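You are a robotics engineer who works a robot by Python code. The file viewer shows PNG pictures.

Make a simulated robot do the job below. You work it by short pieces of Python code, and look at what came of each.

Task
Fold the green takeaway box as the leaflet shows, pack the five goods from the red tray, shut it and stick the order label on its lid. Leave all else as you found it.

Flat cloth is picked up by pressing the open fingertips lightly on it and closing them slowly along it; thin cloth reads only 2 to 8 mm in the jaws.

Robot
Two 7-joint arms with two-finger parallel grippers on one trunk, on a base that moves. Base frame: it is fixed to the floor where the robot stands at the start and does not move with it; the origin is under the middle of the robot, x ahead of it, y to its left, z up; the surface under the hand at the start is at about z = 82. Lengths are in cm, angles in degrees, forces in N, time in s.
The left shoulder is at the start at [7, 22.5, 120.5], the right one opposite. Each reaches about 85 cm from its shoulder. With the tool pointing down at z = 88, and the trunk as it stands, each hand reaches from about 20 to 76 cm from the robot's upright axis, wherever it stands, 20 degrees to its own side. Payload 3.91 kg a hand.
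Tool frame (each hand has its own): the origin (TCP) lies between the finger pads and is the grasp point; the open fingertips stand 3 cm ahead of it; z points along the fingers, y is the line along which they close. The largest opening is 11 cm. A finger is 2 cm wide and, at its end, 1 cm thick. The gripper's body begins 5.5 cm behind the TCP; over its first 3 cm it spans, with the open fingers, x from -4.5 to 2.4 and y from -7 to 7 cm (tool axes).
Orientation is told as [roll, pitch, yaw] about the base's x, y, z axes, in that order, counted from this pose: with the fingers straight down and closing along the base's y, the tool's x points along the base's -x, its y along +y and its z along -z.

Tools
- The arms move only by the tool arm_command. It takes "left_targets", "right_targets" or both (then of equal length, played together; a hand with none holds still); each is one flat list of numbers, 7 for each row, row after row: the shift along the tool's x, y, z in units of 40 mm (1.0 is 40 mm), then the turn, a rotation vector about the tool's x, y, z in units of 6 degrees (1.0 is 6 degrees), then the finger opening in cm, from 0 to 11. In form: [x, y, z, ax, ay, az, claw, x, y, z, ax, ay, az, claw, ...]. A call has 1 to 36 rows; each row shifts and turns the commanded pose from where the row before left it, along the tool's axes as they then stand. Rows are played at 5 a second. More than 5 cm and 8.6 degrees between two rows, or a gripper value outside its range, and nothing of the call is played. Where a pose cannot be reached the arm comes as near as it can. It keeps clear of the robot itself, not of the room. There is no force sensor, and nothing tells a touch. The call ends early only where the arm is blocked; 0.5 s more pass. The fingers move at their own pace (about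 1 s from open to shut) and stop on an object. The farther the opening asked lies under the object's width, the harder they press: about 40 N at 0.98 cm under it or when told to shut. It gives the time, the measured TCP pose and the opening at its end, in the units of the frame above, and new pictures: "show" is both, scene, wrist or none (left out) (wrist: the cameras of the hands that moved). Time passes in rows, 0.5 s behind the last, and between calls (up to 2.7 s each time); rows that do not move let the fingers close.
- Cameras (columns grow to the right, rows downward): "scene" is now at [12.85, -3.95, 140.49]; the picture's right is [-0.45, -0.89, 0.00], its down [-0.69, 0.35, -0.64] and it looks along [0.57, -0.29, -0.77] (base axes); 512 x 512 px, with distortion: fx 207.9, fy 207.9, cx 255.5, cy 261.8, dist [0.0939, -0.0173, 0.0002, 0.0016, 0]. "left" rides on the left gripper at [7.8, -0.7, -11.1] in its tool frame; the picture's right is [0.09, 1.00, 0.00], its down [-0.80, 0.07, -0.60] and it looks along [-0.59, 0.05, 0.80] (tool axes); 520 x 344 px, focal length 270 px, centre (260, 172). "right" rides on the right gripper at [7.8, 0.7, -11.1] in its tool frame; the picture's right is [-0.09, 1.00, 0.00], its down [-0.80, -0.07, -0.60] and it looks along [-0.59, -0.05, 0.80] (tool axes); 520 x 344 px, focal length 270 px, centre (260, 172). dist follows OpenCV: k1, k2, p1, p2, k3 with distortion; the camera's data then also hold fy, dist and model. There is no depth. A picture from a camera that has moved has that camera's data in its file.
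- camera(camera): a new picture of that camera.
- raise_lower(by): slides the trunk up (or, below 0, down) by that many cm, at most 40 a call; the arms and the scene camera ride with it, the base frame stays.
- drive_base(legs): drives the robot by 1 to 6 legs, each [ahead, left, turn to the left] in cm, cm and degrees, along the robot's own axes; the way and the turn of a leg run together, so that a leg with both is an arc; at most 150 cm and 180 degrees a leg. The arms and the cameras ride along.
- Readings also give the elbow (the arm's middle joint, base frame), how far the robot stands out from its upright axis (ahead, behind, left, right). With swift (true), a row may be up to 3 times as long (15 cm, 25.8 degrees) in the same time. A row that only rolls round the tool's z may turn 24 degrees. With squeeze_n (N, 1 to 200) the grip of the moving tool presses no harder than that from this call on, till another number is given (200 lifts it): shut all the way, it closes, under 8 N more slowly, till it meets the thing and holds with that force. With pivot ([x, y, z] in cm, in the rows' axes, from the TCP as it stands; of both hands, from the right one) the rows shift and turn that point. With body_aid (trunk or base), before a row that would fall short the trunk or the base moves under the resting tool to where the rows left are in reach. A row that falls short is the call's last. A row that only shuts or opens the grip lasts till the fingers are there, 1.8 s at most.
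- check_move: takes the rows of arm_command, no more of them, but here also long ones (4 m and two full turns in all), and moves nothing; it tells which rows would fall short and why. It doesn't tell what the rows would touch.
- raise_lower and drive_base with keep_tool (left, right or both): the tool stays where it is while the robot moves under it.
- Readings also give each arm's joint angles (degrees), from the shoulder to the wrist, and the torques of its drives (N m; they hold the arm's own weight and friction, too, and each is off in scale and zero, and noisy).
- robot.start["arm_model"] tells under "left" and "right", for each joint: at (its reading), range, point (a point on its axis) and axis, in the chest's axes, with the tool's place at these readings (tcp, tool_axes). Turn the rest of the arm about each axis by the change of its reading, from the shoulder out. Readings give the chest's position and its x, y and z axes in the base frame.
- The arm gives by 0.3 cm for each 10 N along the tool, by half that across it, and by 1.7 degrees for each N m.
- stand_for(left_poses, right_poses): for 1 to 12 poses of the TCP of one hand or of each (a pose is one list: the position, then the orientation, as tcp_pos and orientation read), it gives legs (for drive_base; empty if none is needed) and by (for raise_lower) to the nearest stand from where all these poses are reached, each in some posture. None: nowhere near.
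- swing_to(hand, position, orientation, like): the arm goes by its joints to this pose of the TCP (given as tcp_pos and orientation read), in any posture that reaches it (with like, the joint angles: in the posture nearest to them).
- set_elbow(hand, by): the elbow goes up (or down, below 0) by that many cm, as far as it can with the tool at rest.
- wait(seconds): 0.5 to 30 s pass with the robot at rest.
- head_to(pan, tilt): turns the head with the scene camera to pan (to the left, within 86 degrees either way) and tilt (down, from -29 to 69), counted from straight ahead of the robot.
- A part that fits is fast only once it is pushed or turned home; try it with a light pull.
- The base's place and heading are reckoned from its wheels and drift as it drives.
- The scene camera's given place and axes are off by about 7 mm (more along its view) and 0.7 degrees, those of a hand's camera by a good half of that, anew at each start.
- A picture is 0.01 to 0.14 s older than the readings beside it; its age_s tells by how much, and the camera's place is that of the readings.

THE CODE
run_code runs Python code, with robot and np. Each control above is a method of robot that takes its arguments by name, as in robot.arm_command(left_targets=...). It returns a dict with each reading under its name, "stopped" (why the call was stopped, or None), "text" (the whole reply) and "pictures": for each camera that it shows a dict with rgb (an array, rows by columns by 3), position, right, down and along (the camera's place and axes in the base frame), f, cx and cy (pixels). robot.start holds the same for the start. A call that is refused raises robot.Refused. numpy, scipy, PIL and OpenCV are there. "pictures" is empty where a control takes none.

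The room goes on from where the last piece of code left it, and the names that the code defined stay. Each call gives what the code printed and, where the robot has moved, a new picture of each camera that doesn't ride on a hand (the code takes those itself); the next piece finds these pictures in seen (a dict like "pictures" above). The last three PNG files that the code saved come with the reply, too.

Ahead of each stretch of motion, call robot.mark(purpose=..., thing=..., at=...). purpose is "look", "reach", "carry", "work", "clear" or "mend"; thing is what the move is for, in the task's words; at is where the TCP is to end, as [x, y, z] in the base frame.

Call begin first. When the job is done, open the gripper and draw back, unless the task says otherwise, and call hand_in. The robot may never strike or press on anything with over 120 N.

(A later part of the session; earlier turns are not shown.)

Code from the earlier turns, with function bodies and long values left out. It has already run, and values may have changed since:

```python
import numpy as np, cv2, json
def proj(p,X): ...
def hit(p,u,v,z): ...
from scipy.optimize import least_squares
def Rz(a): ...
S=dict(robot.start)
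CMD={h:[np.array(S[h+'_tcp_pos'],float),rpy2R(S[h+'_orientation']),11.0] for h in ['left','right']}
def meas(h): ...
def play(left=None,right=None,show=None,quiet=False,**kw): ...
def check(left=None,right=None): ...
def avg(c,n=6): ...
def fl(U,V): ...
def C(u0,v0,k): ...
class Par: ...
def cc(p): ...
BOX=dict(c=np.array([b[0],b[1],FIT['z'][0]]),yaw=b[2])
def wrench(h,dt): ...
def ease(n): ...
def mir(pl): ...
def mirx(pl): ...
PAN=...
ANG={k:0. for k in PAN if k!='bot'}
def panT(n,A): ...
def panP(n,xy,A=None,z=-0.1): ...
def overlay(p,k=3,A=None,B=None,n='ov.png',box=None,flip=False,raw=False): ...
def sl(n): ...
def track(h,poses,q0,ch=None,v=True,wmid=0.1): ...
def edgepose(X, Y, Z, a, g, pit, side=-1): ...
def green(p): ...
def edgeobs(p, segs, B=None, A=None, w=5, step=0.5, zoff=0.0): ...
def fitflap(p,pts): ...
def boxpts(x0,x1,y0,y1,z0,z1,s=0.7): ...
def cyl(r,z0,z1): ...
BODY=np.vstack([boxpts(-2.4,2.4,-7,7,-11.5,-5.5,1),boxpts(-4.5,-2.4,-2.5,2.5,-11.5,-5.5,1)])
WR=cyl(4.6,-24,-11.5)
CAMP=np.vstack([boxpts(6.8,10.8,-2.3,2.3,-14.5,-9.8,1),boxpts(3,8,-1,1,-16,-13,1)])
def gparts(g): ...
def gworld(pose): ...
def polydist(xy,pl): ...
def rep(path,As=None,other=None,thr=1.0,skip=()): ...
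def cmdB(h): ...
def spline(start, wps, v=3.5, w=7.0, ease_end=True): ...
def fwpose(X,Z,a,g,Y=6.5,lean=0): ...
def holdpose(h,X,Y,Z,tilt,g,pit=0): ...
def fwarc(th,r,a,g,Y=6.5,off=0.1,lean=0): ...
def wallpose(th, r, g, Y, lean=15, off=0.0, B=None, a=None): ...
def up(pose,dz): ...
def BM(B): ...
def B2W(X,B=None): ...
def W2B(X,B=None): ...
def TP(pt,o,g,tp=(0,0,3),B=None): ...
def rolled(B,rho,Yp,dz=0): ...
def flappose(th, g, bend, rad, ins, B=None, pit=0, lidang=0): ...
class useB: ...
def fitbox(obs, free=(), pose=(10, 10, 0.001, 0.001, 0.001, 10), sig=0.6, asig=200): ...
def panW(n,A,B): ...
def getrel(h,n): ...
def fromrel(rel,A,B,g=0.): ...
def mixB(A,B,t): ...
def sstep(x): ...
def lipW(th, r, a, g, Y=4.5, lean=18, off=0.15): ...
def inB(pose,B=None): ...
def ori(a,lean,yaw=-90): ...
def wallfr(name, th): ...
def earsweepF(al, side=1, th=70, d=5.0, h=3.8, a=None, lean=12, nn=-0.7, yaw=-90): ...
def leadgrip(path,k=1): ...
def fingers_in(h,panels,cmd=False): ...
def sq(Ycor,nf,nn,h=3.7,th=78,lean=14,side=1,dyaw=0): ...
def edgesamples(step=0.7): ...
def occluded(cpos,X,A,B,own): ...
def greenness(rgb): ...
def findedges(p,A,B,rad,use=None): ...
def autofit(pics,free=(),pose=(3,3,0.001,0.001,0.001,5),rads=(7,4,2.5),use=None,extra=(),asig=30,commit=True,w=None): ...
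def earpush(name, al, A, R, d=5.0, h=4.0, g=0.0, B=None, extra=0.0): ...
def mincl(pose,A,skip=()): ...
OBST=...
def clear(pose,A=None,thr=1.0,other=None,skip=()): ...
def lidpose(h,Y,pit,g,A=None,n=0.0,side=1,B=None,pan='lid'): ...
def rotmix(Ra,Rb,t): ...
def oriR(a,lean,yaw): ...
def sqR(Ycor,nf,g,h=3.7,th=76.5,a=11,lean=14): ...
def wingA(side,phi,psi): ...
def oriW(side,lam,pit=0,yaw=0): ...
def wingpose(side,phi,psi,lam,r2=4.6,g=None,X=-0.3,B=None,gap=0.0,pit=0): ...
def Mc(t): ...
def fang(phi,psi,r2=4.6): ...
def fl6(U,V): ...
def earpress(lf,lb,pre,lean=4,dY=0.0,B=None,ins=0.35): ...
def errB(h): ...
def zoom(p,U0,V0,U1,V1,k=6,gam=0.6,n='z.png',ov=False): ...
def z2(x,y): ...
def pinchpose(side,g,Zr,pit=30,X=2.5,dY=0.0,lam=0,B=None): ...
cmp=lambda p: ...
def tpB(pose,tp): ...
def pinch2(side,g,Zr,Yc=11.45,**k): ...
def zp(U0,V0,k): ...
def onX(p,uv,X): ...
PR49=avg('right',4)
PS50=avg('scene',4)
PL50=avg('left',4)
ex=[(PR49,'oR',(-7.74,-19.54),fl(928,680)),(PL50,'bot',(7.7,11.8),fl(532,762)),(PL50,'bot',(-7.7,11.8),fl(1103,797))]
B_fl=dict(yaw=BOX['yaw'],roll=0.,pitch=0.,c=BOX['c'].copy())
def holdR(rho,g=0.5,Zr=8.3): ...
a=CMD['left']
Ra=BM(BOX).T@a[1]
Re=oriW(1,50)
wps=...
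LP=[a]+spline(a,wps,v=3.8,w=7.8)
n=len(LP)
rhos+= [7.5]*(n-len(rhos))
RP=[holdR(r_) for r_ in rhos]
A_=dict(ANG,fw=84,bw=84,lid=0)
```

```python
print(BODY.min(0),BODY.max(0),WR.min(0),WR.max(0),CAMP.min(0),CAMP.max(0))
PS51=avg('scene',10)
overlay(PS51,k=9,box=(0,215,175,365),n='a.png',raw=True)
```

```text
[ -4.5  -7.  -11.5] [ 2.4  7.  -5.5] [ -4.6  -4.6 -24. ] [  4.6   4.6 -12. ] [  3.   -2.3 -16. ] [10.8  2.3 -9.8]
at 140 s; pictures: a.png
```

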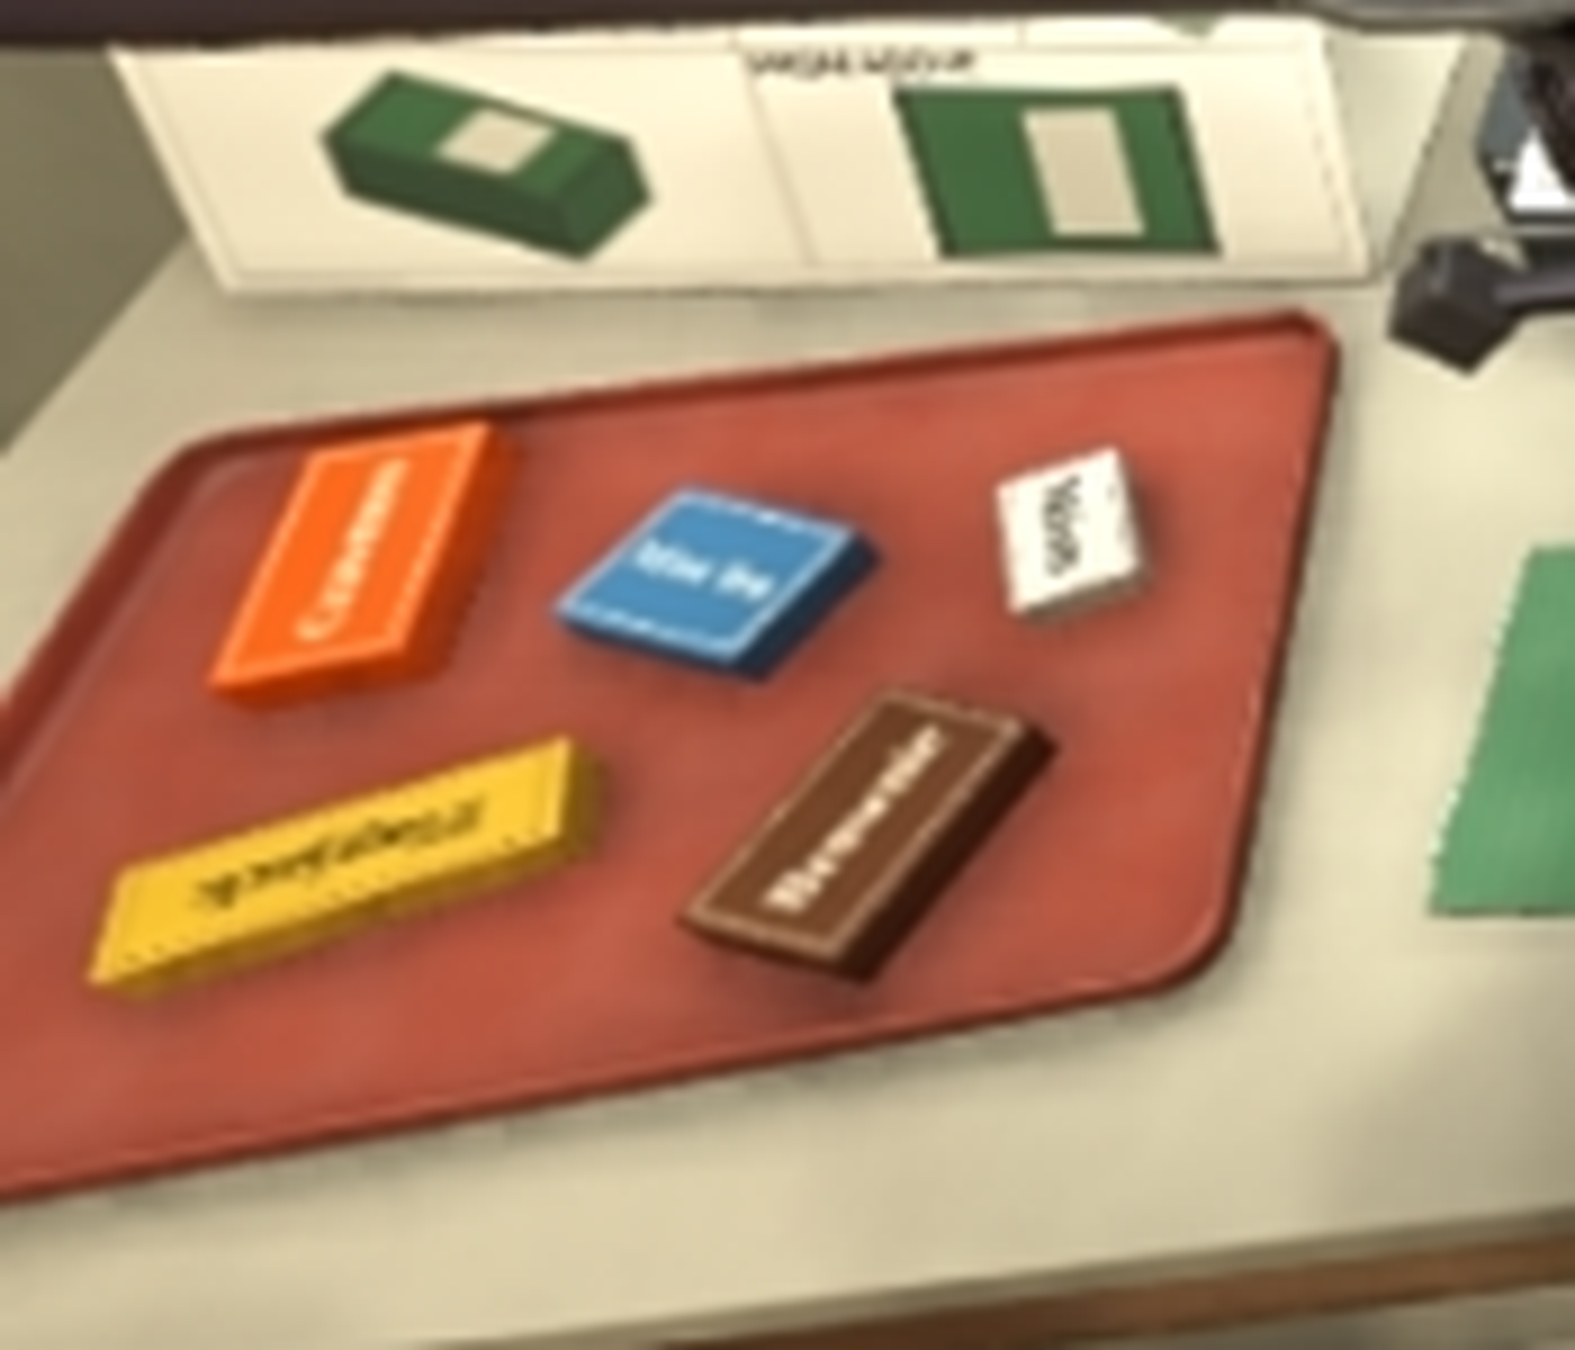

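```python
c9=C(0,215,9); cs=cc(PS51)
GP={'Caramels':dict(top=[(210,688),(403,655),(488,425),(310,452)],bot={0:(248,713),1:(437,680),2:(520,452)}),
    'Mint tea':dict(top=[(553,612),(728,663),(857,525),(690,485)],bot={0:(578,632),1:(757,683),2:(882,548)}),
    'Mints':dict(top=[(1012,612),(1140,575),(1115,448),(997,486)],bot={0:(1024,628),1:(1152,592)}),
    'Brownie':dict(top=[(675,920),(838,962),(1030,718),(885,688)],bot={0:(703,942),1:(865,984),2:(1058,742)}),
    'Flapjack':dict(top=[(88,985),(562,835),(573,738),(122,872)],bot={0:(125,1003),1:(592,858),2:(603,763)})}
GOOD={}
def blk(x):
    cx,cy,yaw,L,W,H=x; loc=np.array([[-L/2,W/2],[-L/2,-W/2],[L/2,-W/2],[L/2,W/2]]); P=np.c_[loc,np.zeros(4)]@Rz(yaw).T+[cx,cy,82.4]
    return P+[0,0,H],P
for n,d in GP.items():
    T=np.array([c9(*u) for u in d['top']]); P0=np.array([hit(cs,*u,84.4) for u in T]); e=P0[3]-P0[0]
    x0=[*P0.mean(0)[:2],np.degrees(np.arctan2(e[1],e[0])),np.linalg.norm(e),np.linalg.norm(P0[1]-P0[0]),2]
    def res(x):
        t,b=blk(x); return np.r_[(proj(cs,t)-T).ravel(),np.ravel([proj(cs,b[k])-c9(*u) for k,u in d['bot'].items()])]
    so=least_squares(res,x0); GOOD[n]=so.x; print(n,so.x.round(2),np.abs(so.fun).max().round(2),'inBOX',W2B([so.x[0],so.x[1],82.4]).round(1))
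for u in [(1337,345),(1290,650),(1232,930)]:
    print([W2B(hit(cs,*c9(*u),z)).round(1) for z in (83.3,84.0)])
print('rim far',[W2B(hit(cs,*c9(900,v),z)).round(1) for v,z in ((345,83.5),(375,82.4))])
```

```text
Caramels [76.06 29.11 -9.79  9.95  5.04  1.54] 0.47 inBOX [ 7.  66.   0.2]
Mint tea [ 70.42  19.19 -42.46   5.64   6.81   1.34] 0.29 inBOX [ 6.1 54.6  0.2]
Mints [67.41  8.69  0.57  6.26  3.91  0.99] 0.44 inBOX [ 7.7 43.8  0.2]
Brownie [ 57.67  14.89 -40.88   8.48   5.48   1.46] 0.34 inBOX [-3.7 45.3  0.2]
Flapjack [63.21 28.36 -2.92  3.77 11.17  1.32] 0.47 inBOX [-4.3 59.9  0.2]
[array([16.4, 37. ,  1. ]), array([15.8, 36.6,  1.8])]
[array([ 2.4, 34.5,  1. ]), array([ 2. , 34.1,  1.8])]
[array([-7.7, 33. ,  1. ]), array([-8. , 32.6,  1.8])]
rim far [array([16.5, 53. ,  1.2]), array([15.9, 53.3,  0.2])]
at 140 s; pictures: none, as the robot has not moved
```

```python
OBST['tray']=([-20,34.0,-0.2],[8,75,1.9])
Re=oriW(1,48)
wps=[TP([0,13.0,9.6],rotmix(Ra,Re,0.03),4.0,(0,0,3.05)),TP([-1.5,21,11],rotmix(Ra,Re,0.35),1.5,(0,0,3.05)),TP([-1.2,27.6,9.2],rotmix(Ra,Re,0.7),0,(0,0,3.05)),TP([-0.5,29.7,5.0],rotmix(Ra,Re,0.92),0,(0,0,3.05)),TP([-0.3,29.0,2.3],Re,0,(0,0,3.05))]
LP=[a,a]+spline(a,wps,v=3.8,w=7.8); n=len(LP)
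rhos=[0,0,0,0,0]+list(7.5*ease(7)); rhos+= [7.5]*(n-len(rhos))
RP=[holdR(r_) for r_ in rhos]
for i,(l,r_,rho) in enumerate(zip(LP,RP,rhos)):
    with useB(rolled(B_fl,rho,-11.8)): c=clear(l,A_,1.2,r_)
    if c: print(i,c)
robot.mark(purpose='reach',thing='left side wall of the green takeaway box',at=[float(x) for x in LP[-1][0]])
r=play(left=LP,right=RP)
BOX.update(rolled(B_fl,7.5,-11.8)); ANG.update(fw=85,bw=85)
PS52=avg('scene',6); PR52=avg('right',3); PL52=avg('left',3)
overlay(PS52,k=7,box=(130,160,350,350),n='a.png'); overlay(PR52,k=3,flip=True,n='b.png'); overlay(PL52,k=3,flip=True,n='c.png')
```

```text
0 ['f+/eBL 0.0', 'f-/eFL 0.1']
1 ['f+/eBL 0.0', 'f-/eFL 0.1']
16 ['f+/tray 1.5', 'body/tray 0.9']
left [55.11  0.66 86.42] [-48.1  -0.3 -24.9] gap 0.0 err [ 0.26 -0.05 -0.17] 0.3 q [81.8, 73.3, -106.7, 86.8, -49.2, 44.8, 111.1]
right [ 37.48 -38.88  86.7 ] [  8.1 -29.7 -28.7] gap 0.93 err [ 0.06  0.13 -0.21] 0.5 q [91.9, 43.9, -114.0, 119.3, -50.9, -35.6, 156.6]
at 145 s; pictures: scene, a.png, b.png, c.png
```

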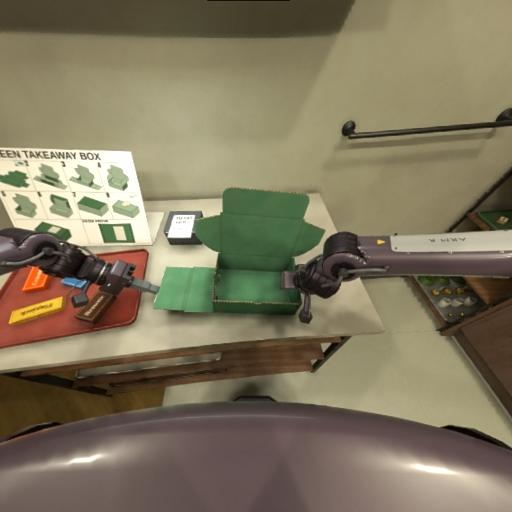

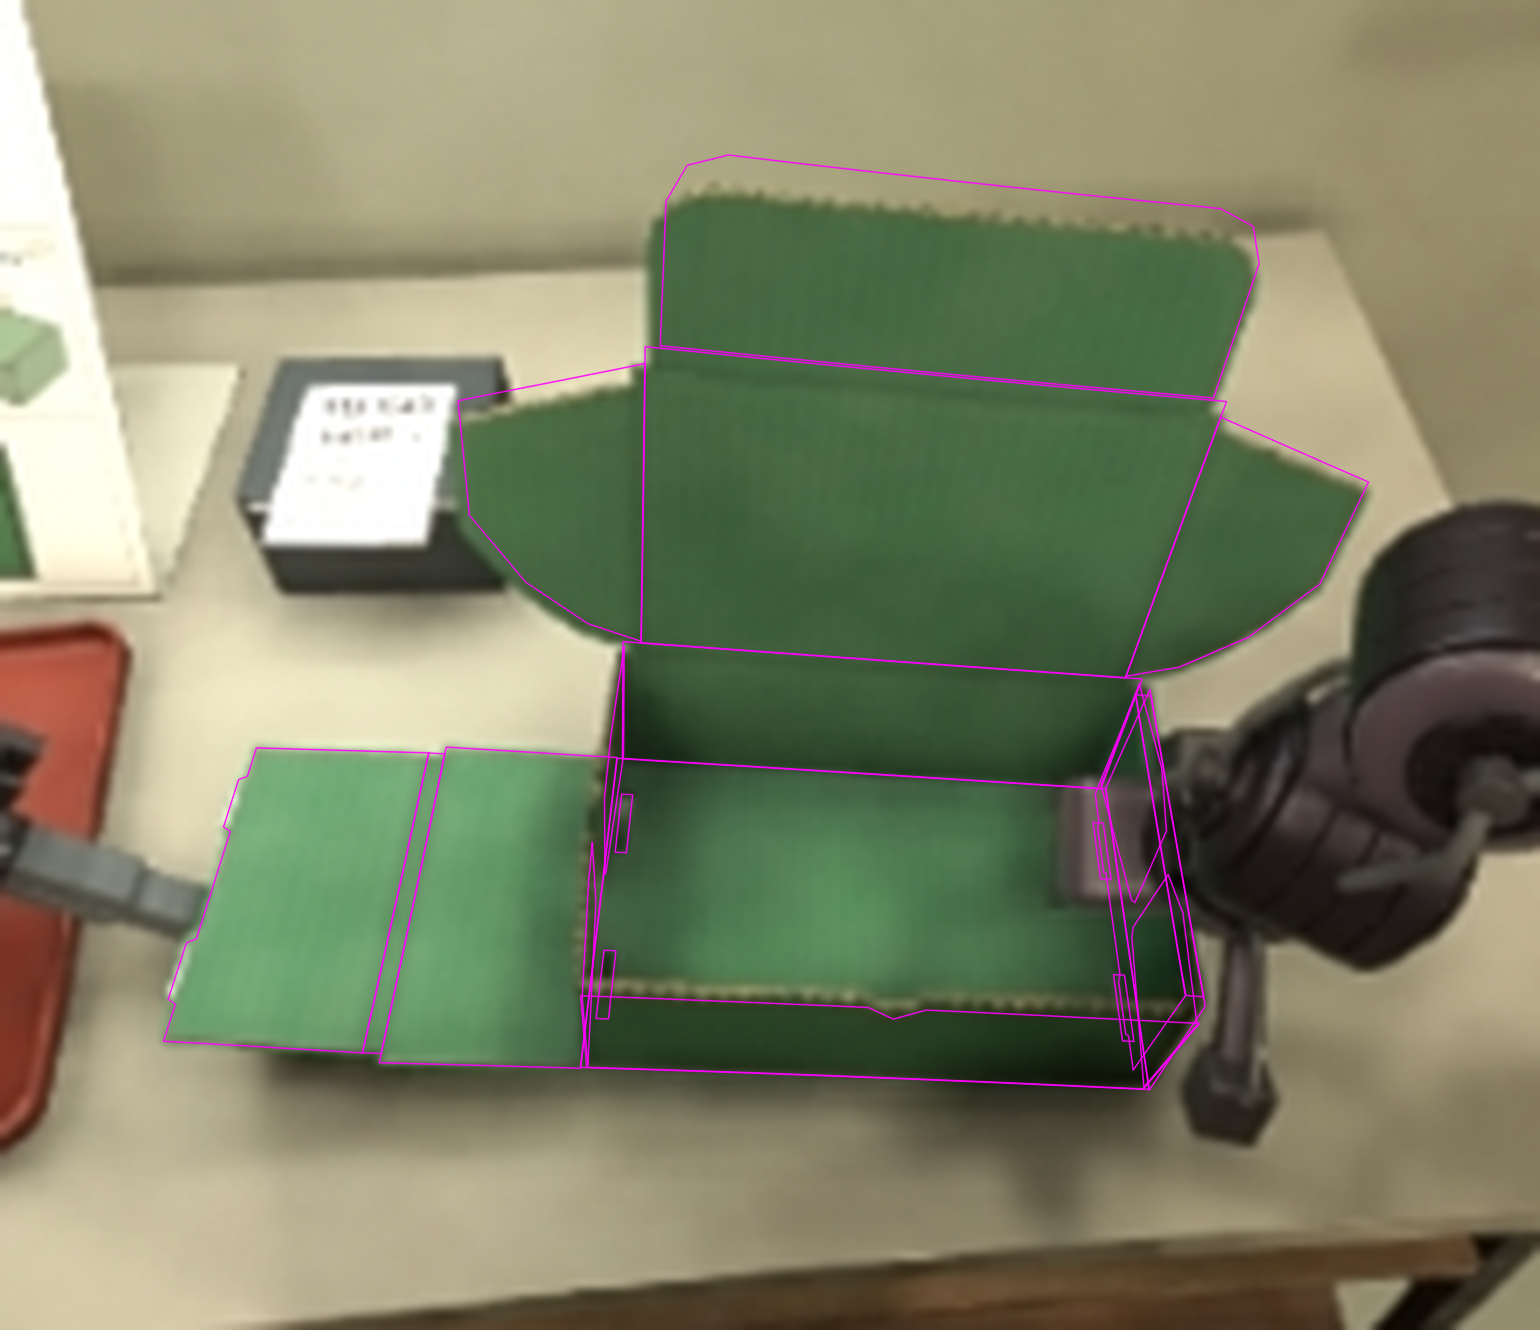

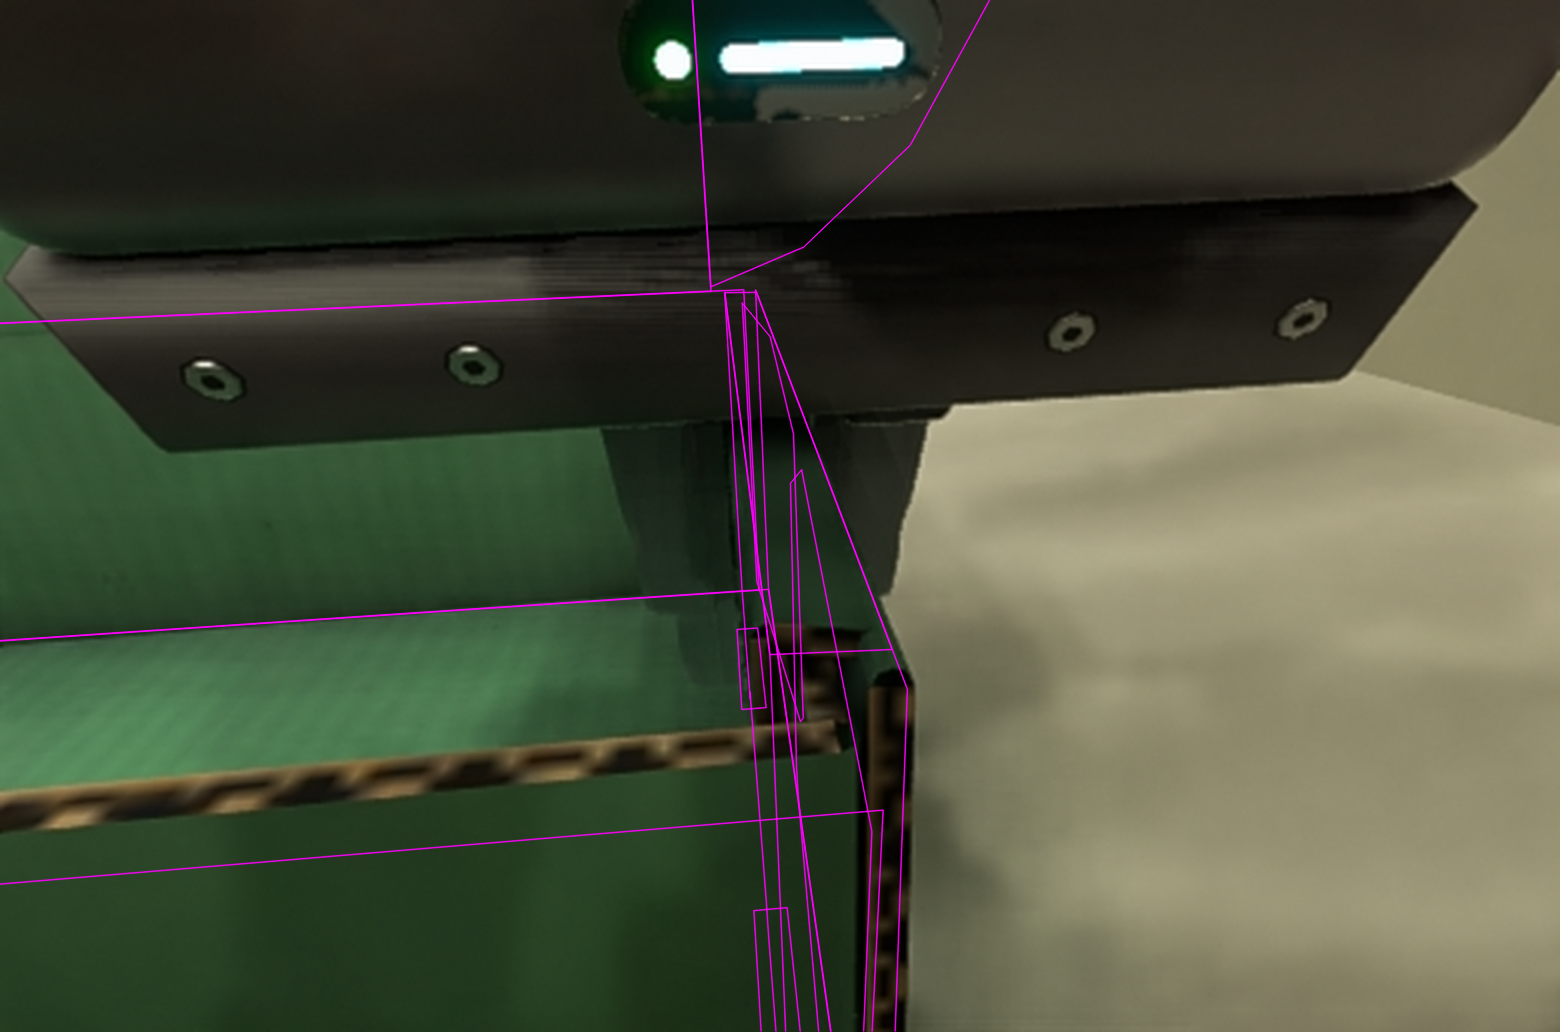

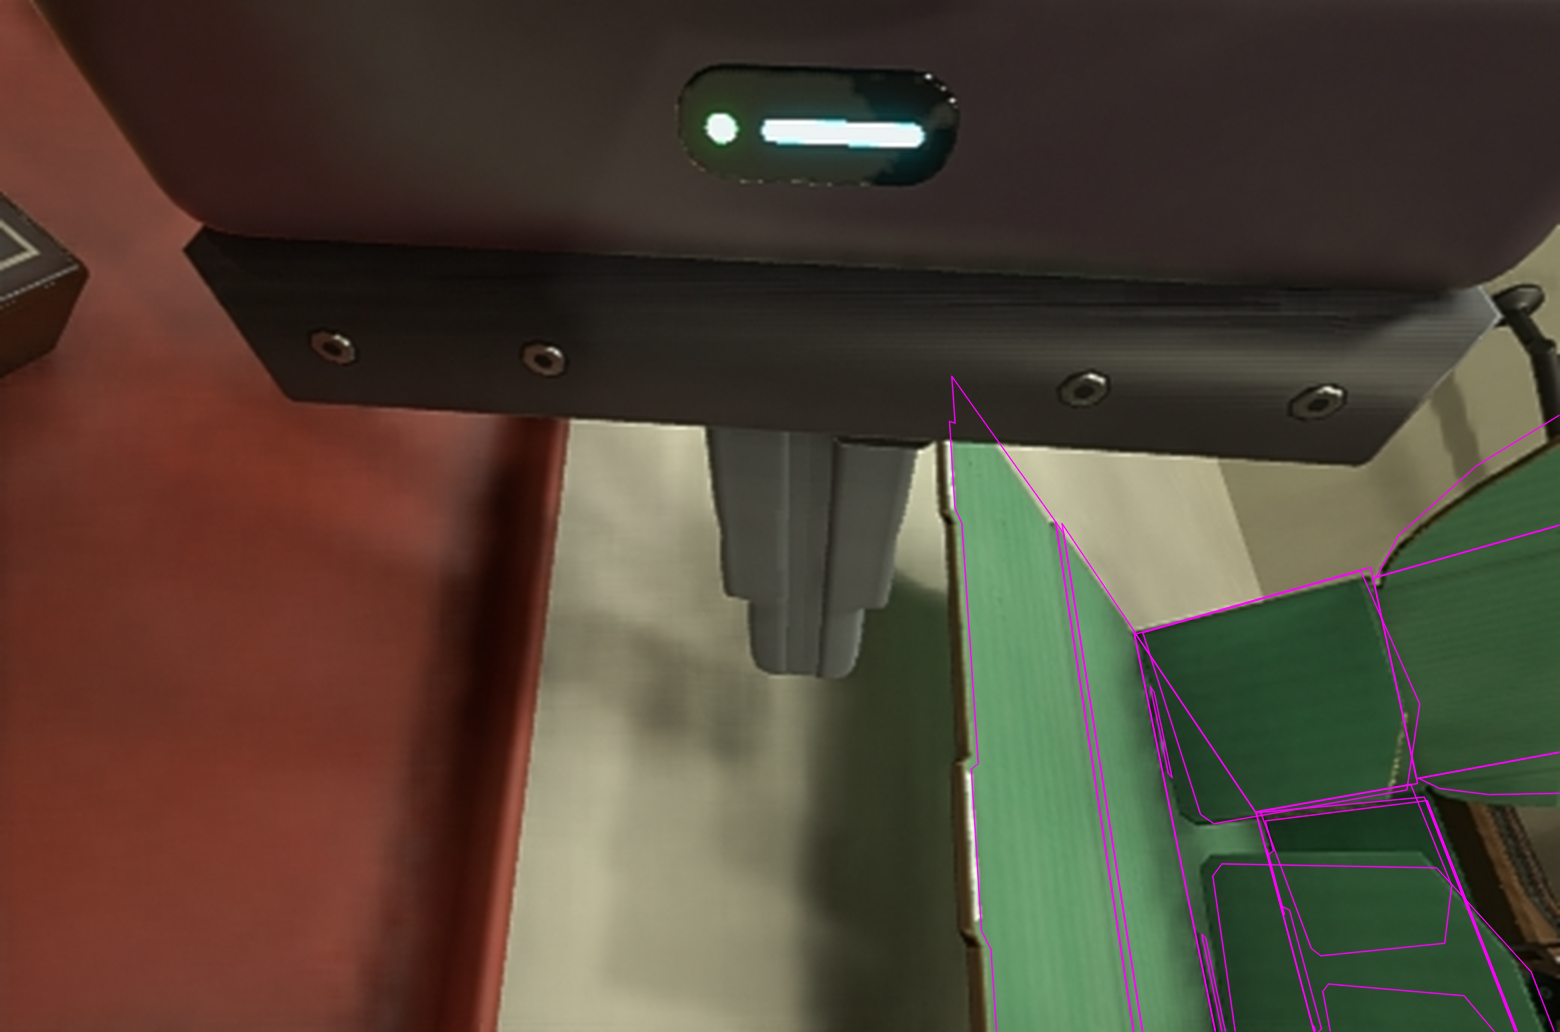

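```python
Bsave=dict(BOX); 
ANG.update(fw=88,bw=87,lid=3)
autofit([PS52,PL52],free=('fw','bw','lid','eFL','eBL','oL'),pose=(1,1,0.2,1.5,0.5,2),rads=(6,3,2.5),asig=6)
overlay(PS52,k=7,box=(130,160,350,350),n='a.png'); overlay(PL52,k=3,flip=True,n='c.png')
print(BOX)
BOX.update(Bsave)
sch=[(7.5,0,0,None),(7.3,5,2,0),(6.5,14,6,0),(5.2,24,11,1.0),(3.8,34,17,2.6),(2.4,44,25,4.4),(1.1,54,37,6.0),(0.3,64,52,6.8),(0,73,70,6.9),(0,79,83,6.9),(0,83,92,6.9)]
RP=[];LP=[]
for k,(rho,phi,psi,g) in enumerate(sch):
    Bk=rolled(B_fl,rho,-11.8); lam=50+rho-(0,3,2,0,0,0,0,0,0,1.5,3.5)[k]
    if g is None: p=TP([-0.3,27.4,1.7],oriW(1,50),0,(0,0,3.05),B_fl)
    else: p,_=wingpose(1,phi,psi,lam,g=g,B=Bk)
    LP.append(p); RP.append(holdR(rho))
    with useB(Bk): c=clear(p,dict(ANG,**wingA(1,phi,psi)),1.0,RP[-1],('iL',))
    print(k,W2B(p[0]+p[1]@[0,-p[2]/2,3.05],B_fl),p[2],c)
LP=leadgrip(LP)
track('left',LP,S['left_joint angles'])
check(left=LP,right=RP)
```

```text
shift [ 0.09  0.03  0.07 -0.61  0.07  0.51] sd [0.09 0.05 0.09 0.23 0.36 0.26] {'fw': (84.1, 1.2), 'bw': (87.9, 0.9), 'lid': (2.0, 1.0), 'eFL': (86.7, 6.0), 'eBL': (88.7, 6.0), 'oL': (0.7, 0.4)} med res 0.22 {'s:dL': 21, 's:dR': 26, 's:bot': 1, 's:fw': 12, 's:bw': 12, 's:eFR': 3, 's:oL': 11, 's:oR': 7, 's:sR': 6, 's:iR': 7, 's:sL': 1, 's:lid': 6, 's:iL': 32, 's:tuck': 43, 'l:dL': 3, 'l:bot': 1, 'l:eBL': 11, 'l:bw': 11, 'l:oL': 11, 'l:sL': 2, 'l:iL': 11}
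{'yaw': np.float64(-24.34341060915707), 'roll': np.float64(6.891431040696732), 'c': array([ 42.02, -27.91,  83.86]), 'pitch': np.float64(0.06948764234603377)}
0 [-0.3 27.4  1.7] 0.0 ['body/tray 0.0']
1 [-0.3  25.12  2.64] 0.0 ['body/tray 1.5']
2 [-0.3  24.76  5.41] 0.0 []
3 [-0.3  23.2   8.42] 1.0 []
4 [-0.3  21.8   9.91] 2.6 []
5 [-0.3  19.78 11.18] 4.4 []
6 [-0.3  16.92 12.  ] 6.0 []
7 [-0.3  13.4  11.97] 6.8 []
8 [-0.3  10.24 10.83] 6.9 ['f+/oL 1.0']
9 [-0.3   8.58  9.64] 6.9 ['f+/oL 0.4']
10 [-0.3   7.72  8.64] 6.9 ['f+/eBL 0.7', 'f+/eFL 0.5', 'f+/oL 0.1']
0 [ 66  72 -88  85 -54  43 109] 0.0 0.0 m 30
1 [ 66  72 -86  91 -55  36 113] 0.0 0.0 m 29
2 [ 67  73 -83  93 -57  37 115] 0.0 0.0 m 27
3 [ 68  74 -81  96 -57  39 118] 0.0 0.0 m 27
4 [ 68  74 -79  98 -58  38 120] 0.0 0.0 m 26
5 [ 68  74 -78 100 -57  37 123] 0.0 0.0 m 27
6 [ 67  72 -77 102 -56  34 126] 0.0 0.0 m 28
7 [ 65  69 -75 104 -53  30 130] 0.0 0.0 m 31
8 [ 63  66 -75 105 -52  26 132] 0.0 0.0 m 32
9 [ 61  63 -74 104 -52  22 133] 0.0 0.0 m 32
10 [ 61  61 -74 104 -53  19 133] 0.0 0.0 m 31
every row is in reach
at 145 s; pictures: scene, a.png, c.png
```

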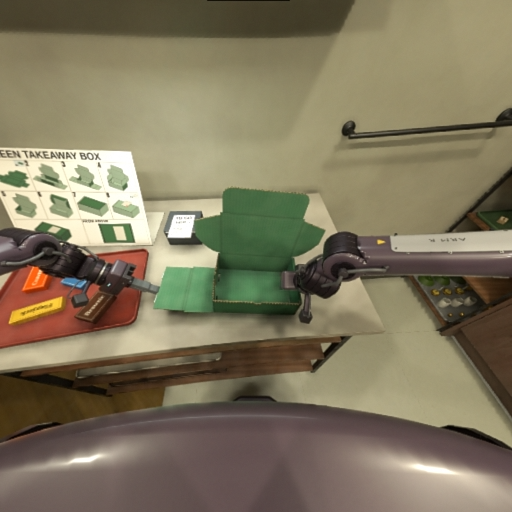

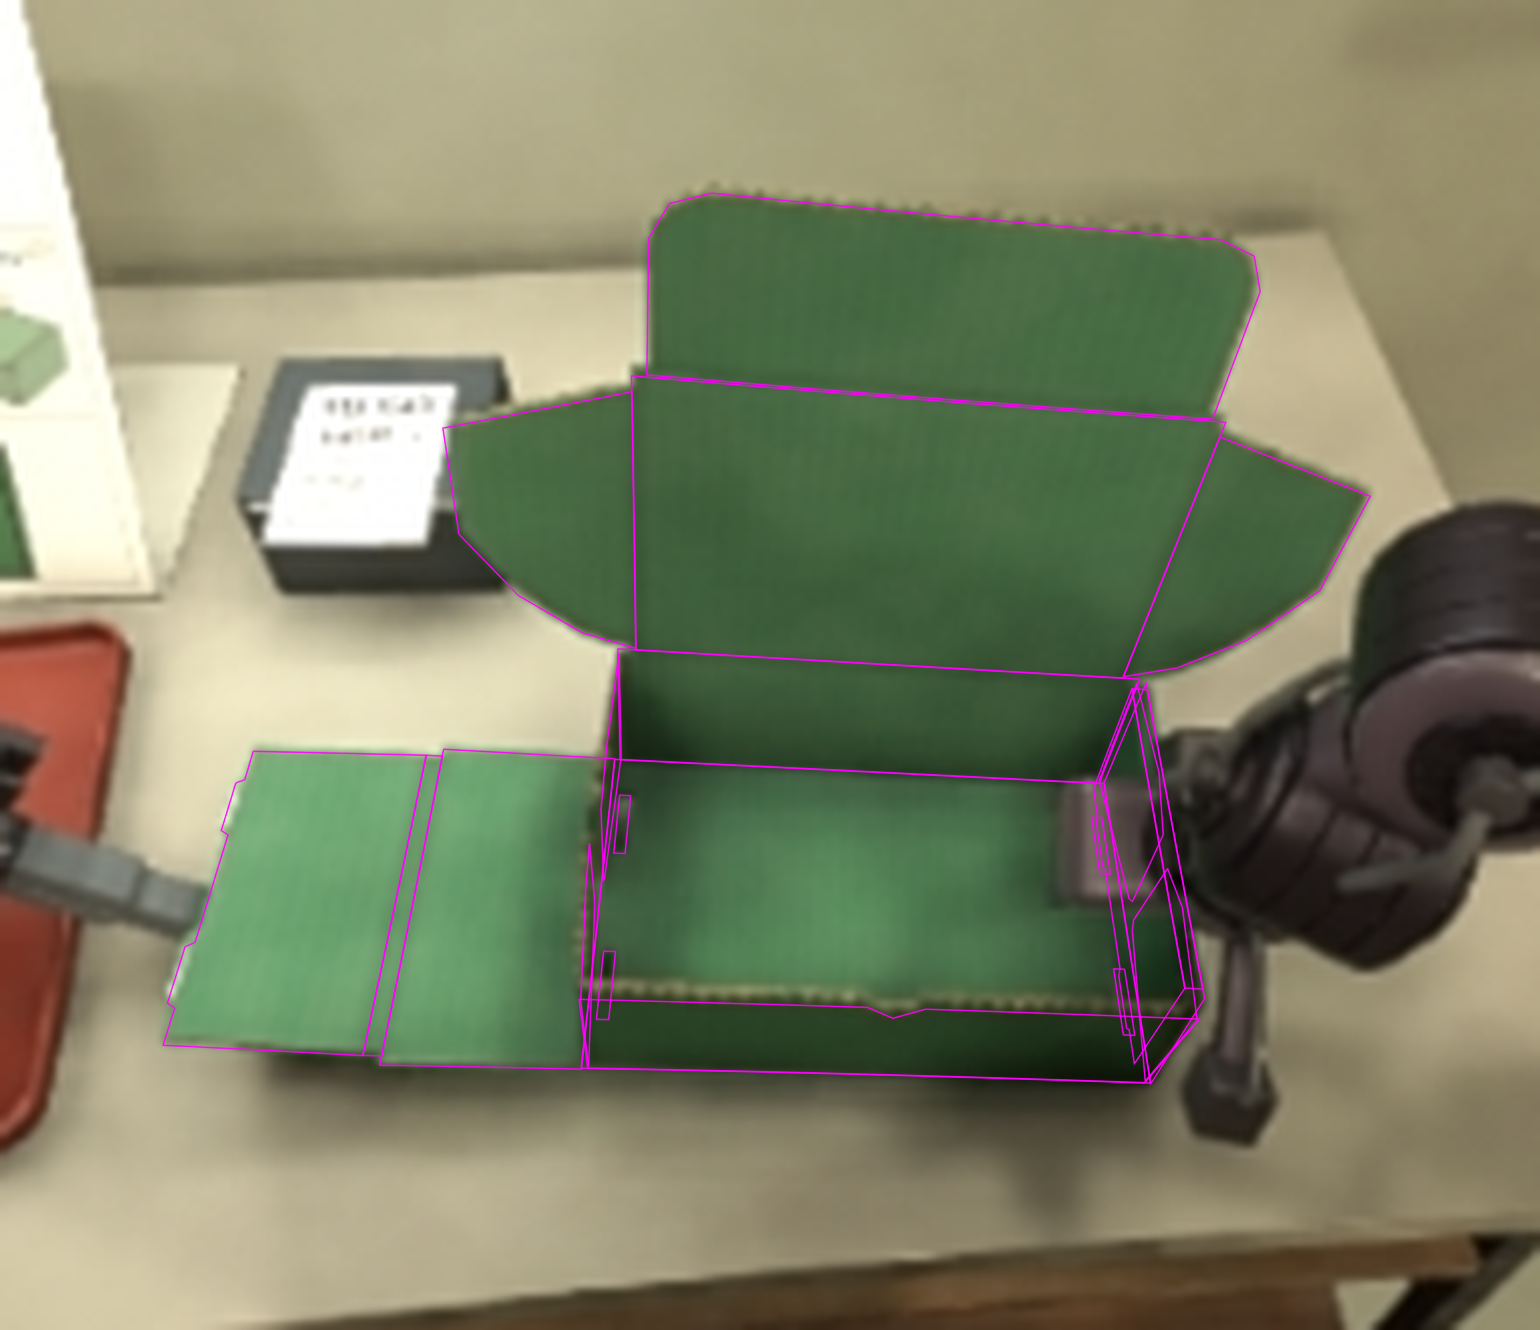

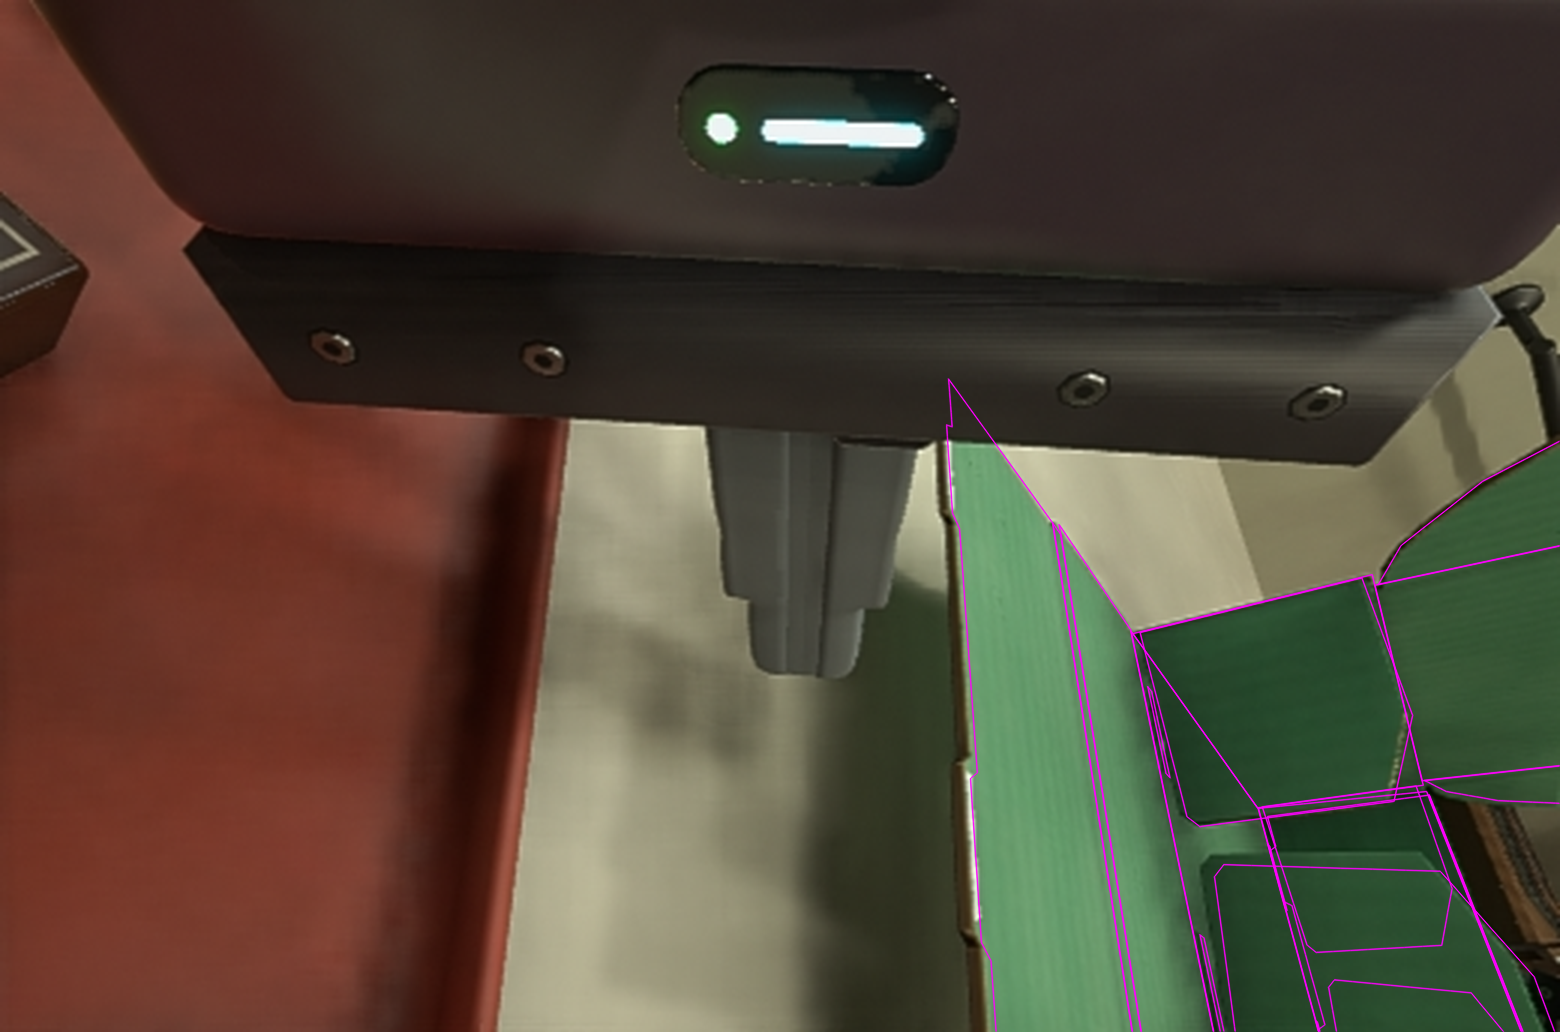

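```python
LP[0]=TP([-0.3,27.2,2.0],oriW(1,49),0,(0,0,3.05),B_fl)
robot.mark(purpose='work',thing='left side wall of the green takeaway box (fold up)',at=[float(x) for x in LP[-1][0]])
r=play(left=LP,right=RP); 
BOX.update(B_fl); ANG.update(fw=88,bw=88,lid=1,**wingA(1,83,92)); print(errB('left'),errB('right'))
PS53=avg('scene',6); PR53=avg('right',3); PL53=avg('left',4)
autofit([PS53],free=['bw','lid'],asig=3,pose=(2,2,0.05,0.3,0.3,3),use=[n for n in PAN if n not in('oL','sL','iL')])
overlay(PS53,k=7,box=(150,160,370,350),n='a.png'); overlay(PR53,k=3,flip=True,n='b.png'); overlay(PL53,k=3,flip=True,n='c.png')
```

```text
left [ 47.01 -16.6   90.55] [-46.7  -0.4 -24.8] gap 6.92 err [ 0.13 -0.11  0.06] 0.5 q [83.0, 62.8, -101.8, 107.0, -39.1, 24.2, 139.6]
right [ 37.58 -38.47  86.79] [ -0.4 -30.1 -24.5] gap 0.93 err [-0.1  -0.04 -0.12] 0.4 q [92.6, 35.6, -112.8, 116.9, -62.7, -37.1, 165.3]
[ 0.16 -0.05  0.06] [-0.08 -0.08 -0.12]
shift [ 0.45 -0.01 -0.01 -0.03  0.03  0.29] sd [0.1  0.11 0.05 0.26 0.3  0.45] {'bw': (88.1, 1.1), 'lid': (1.6, 1.4)} med res 0.15 {'s:dL': 18, 's:dR': 12, 's:bot': 10, 's:fw': 10, 's:sR': 3, 's:lid': 5, 's:tuck': 43}
at 148 s; pictures: scene, a.png, b.png, c.png
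```

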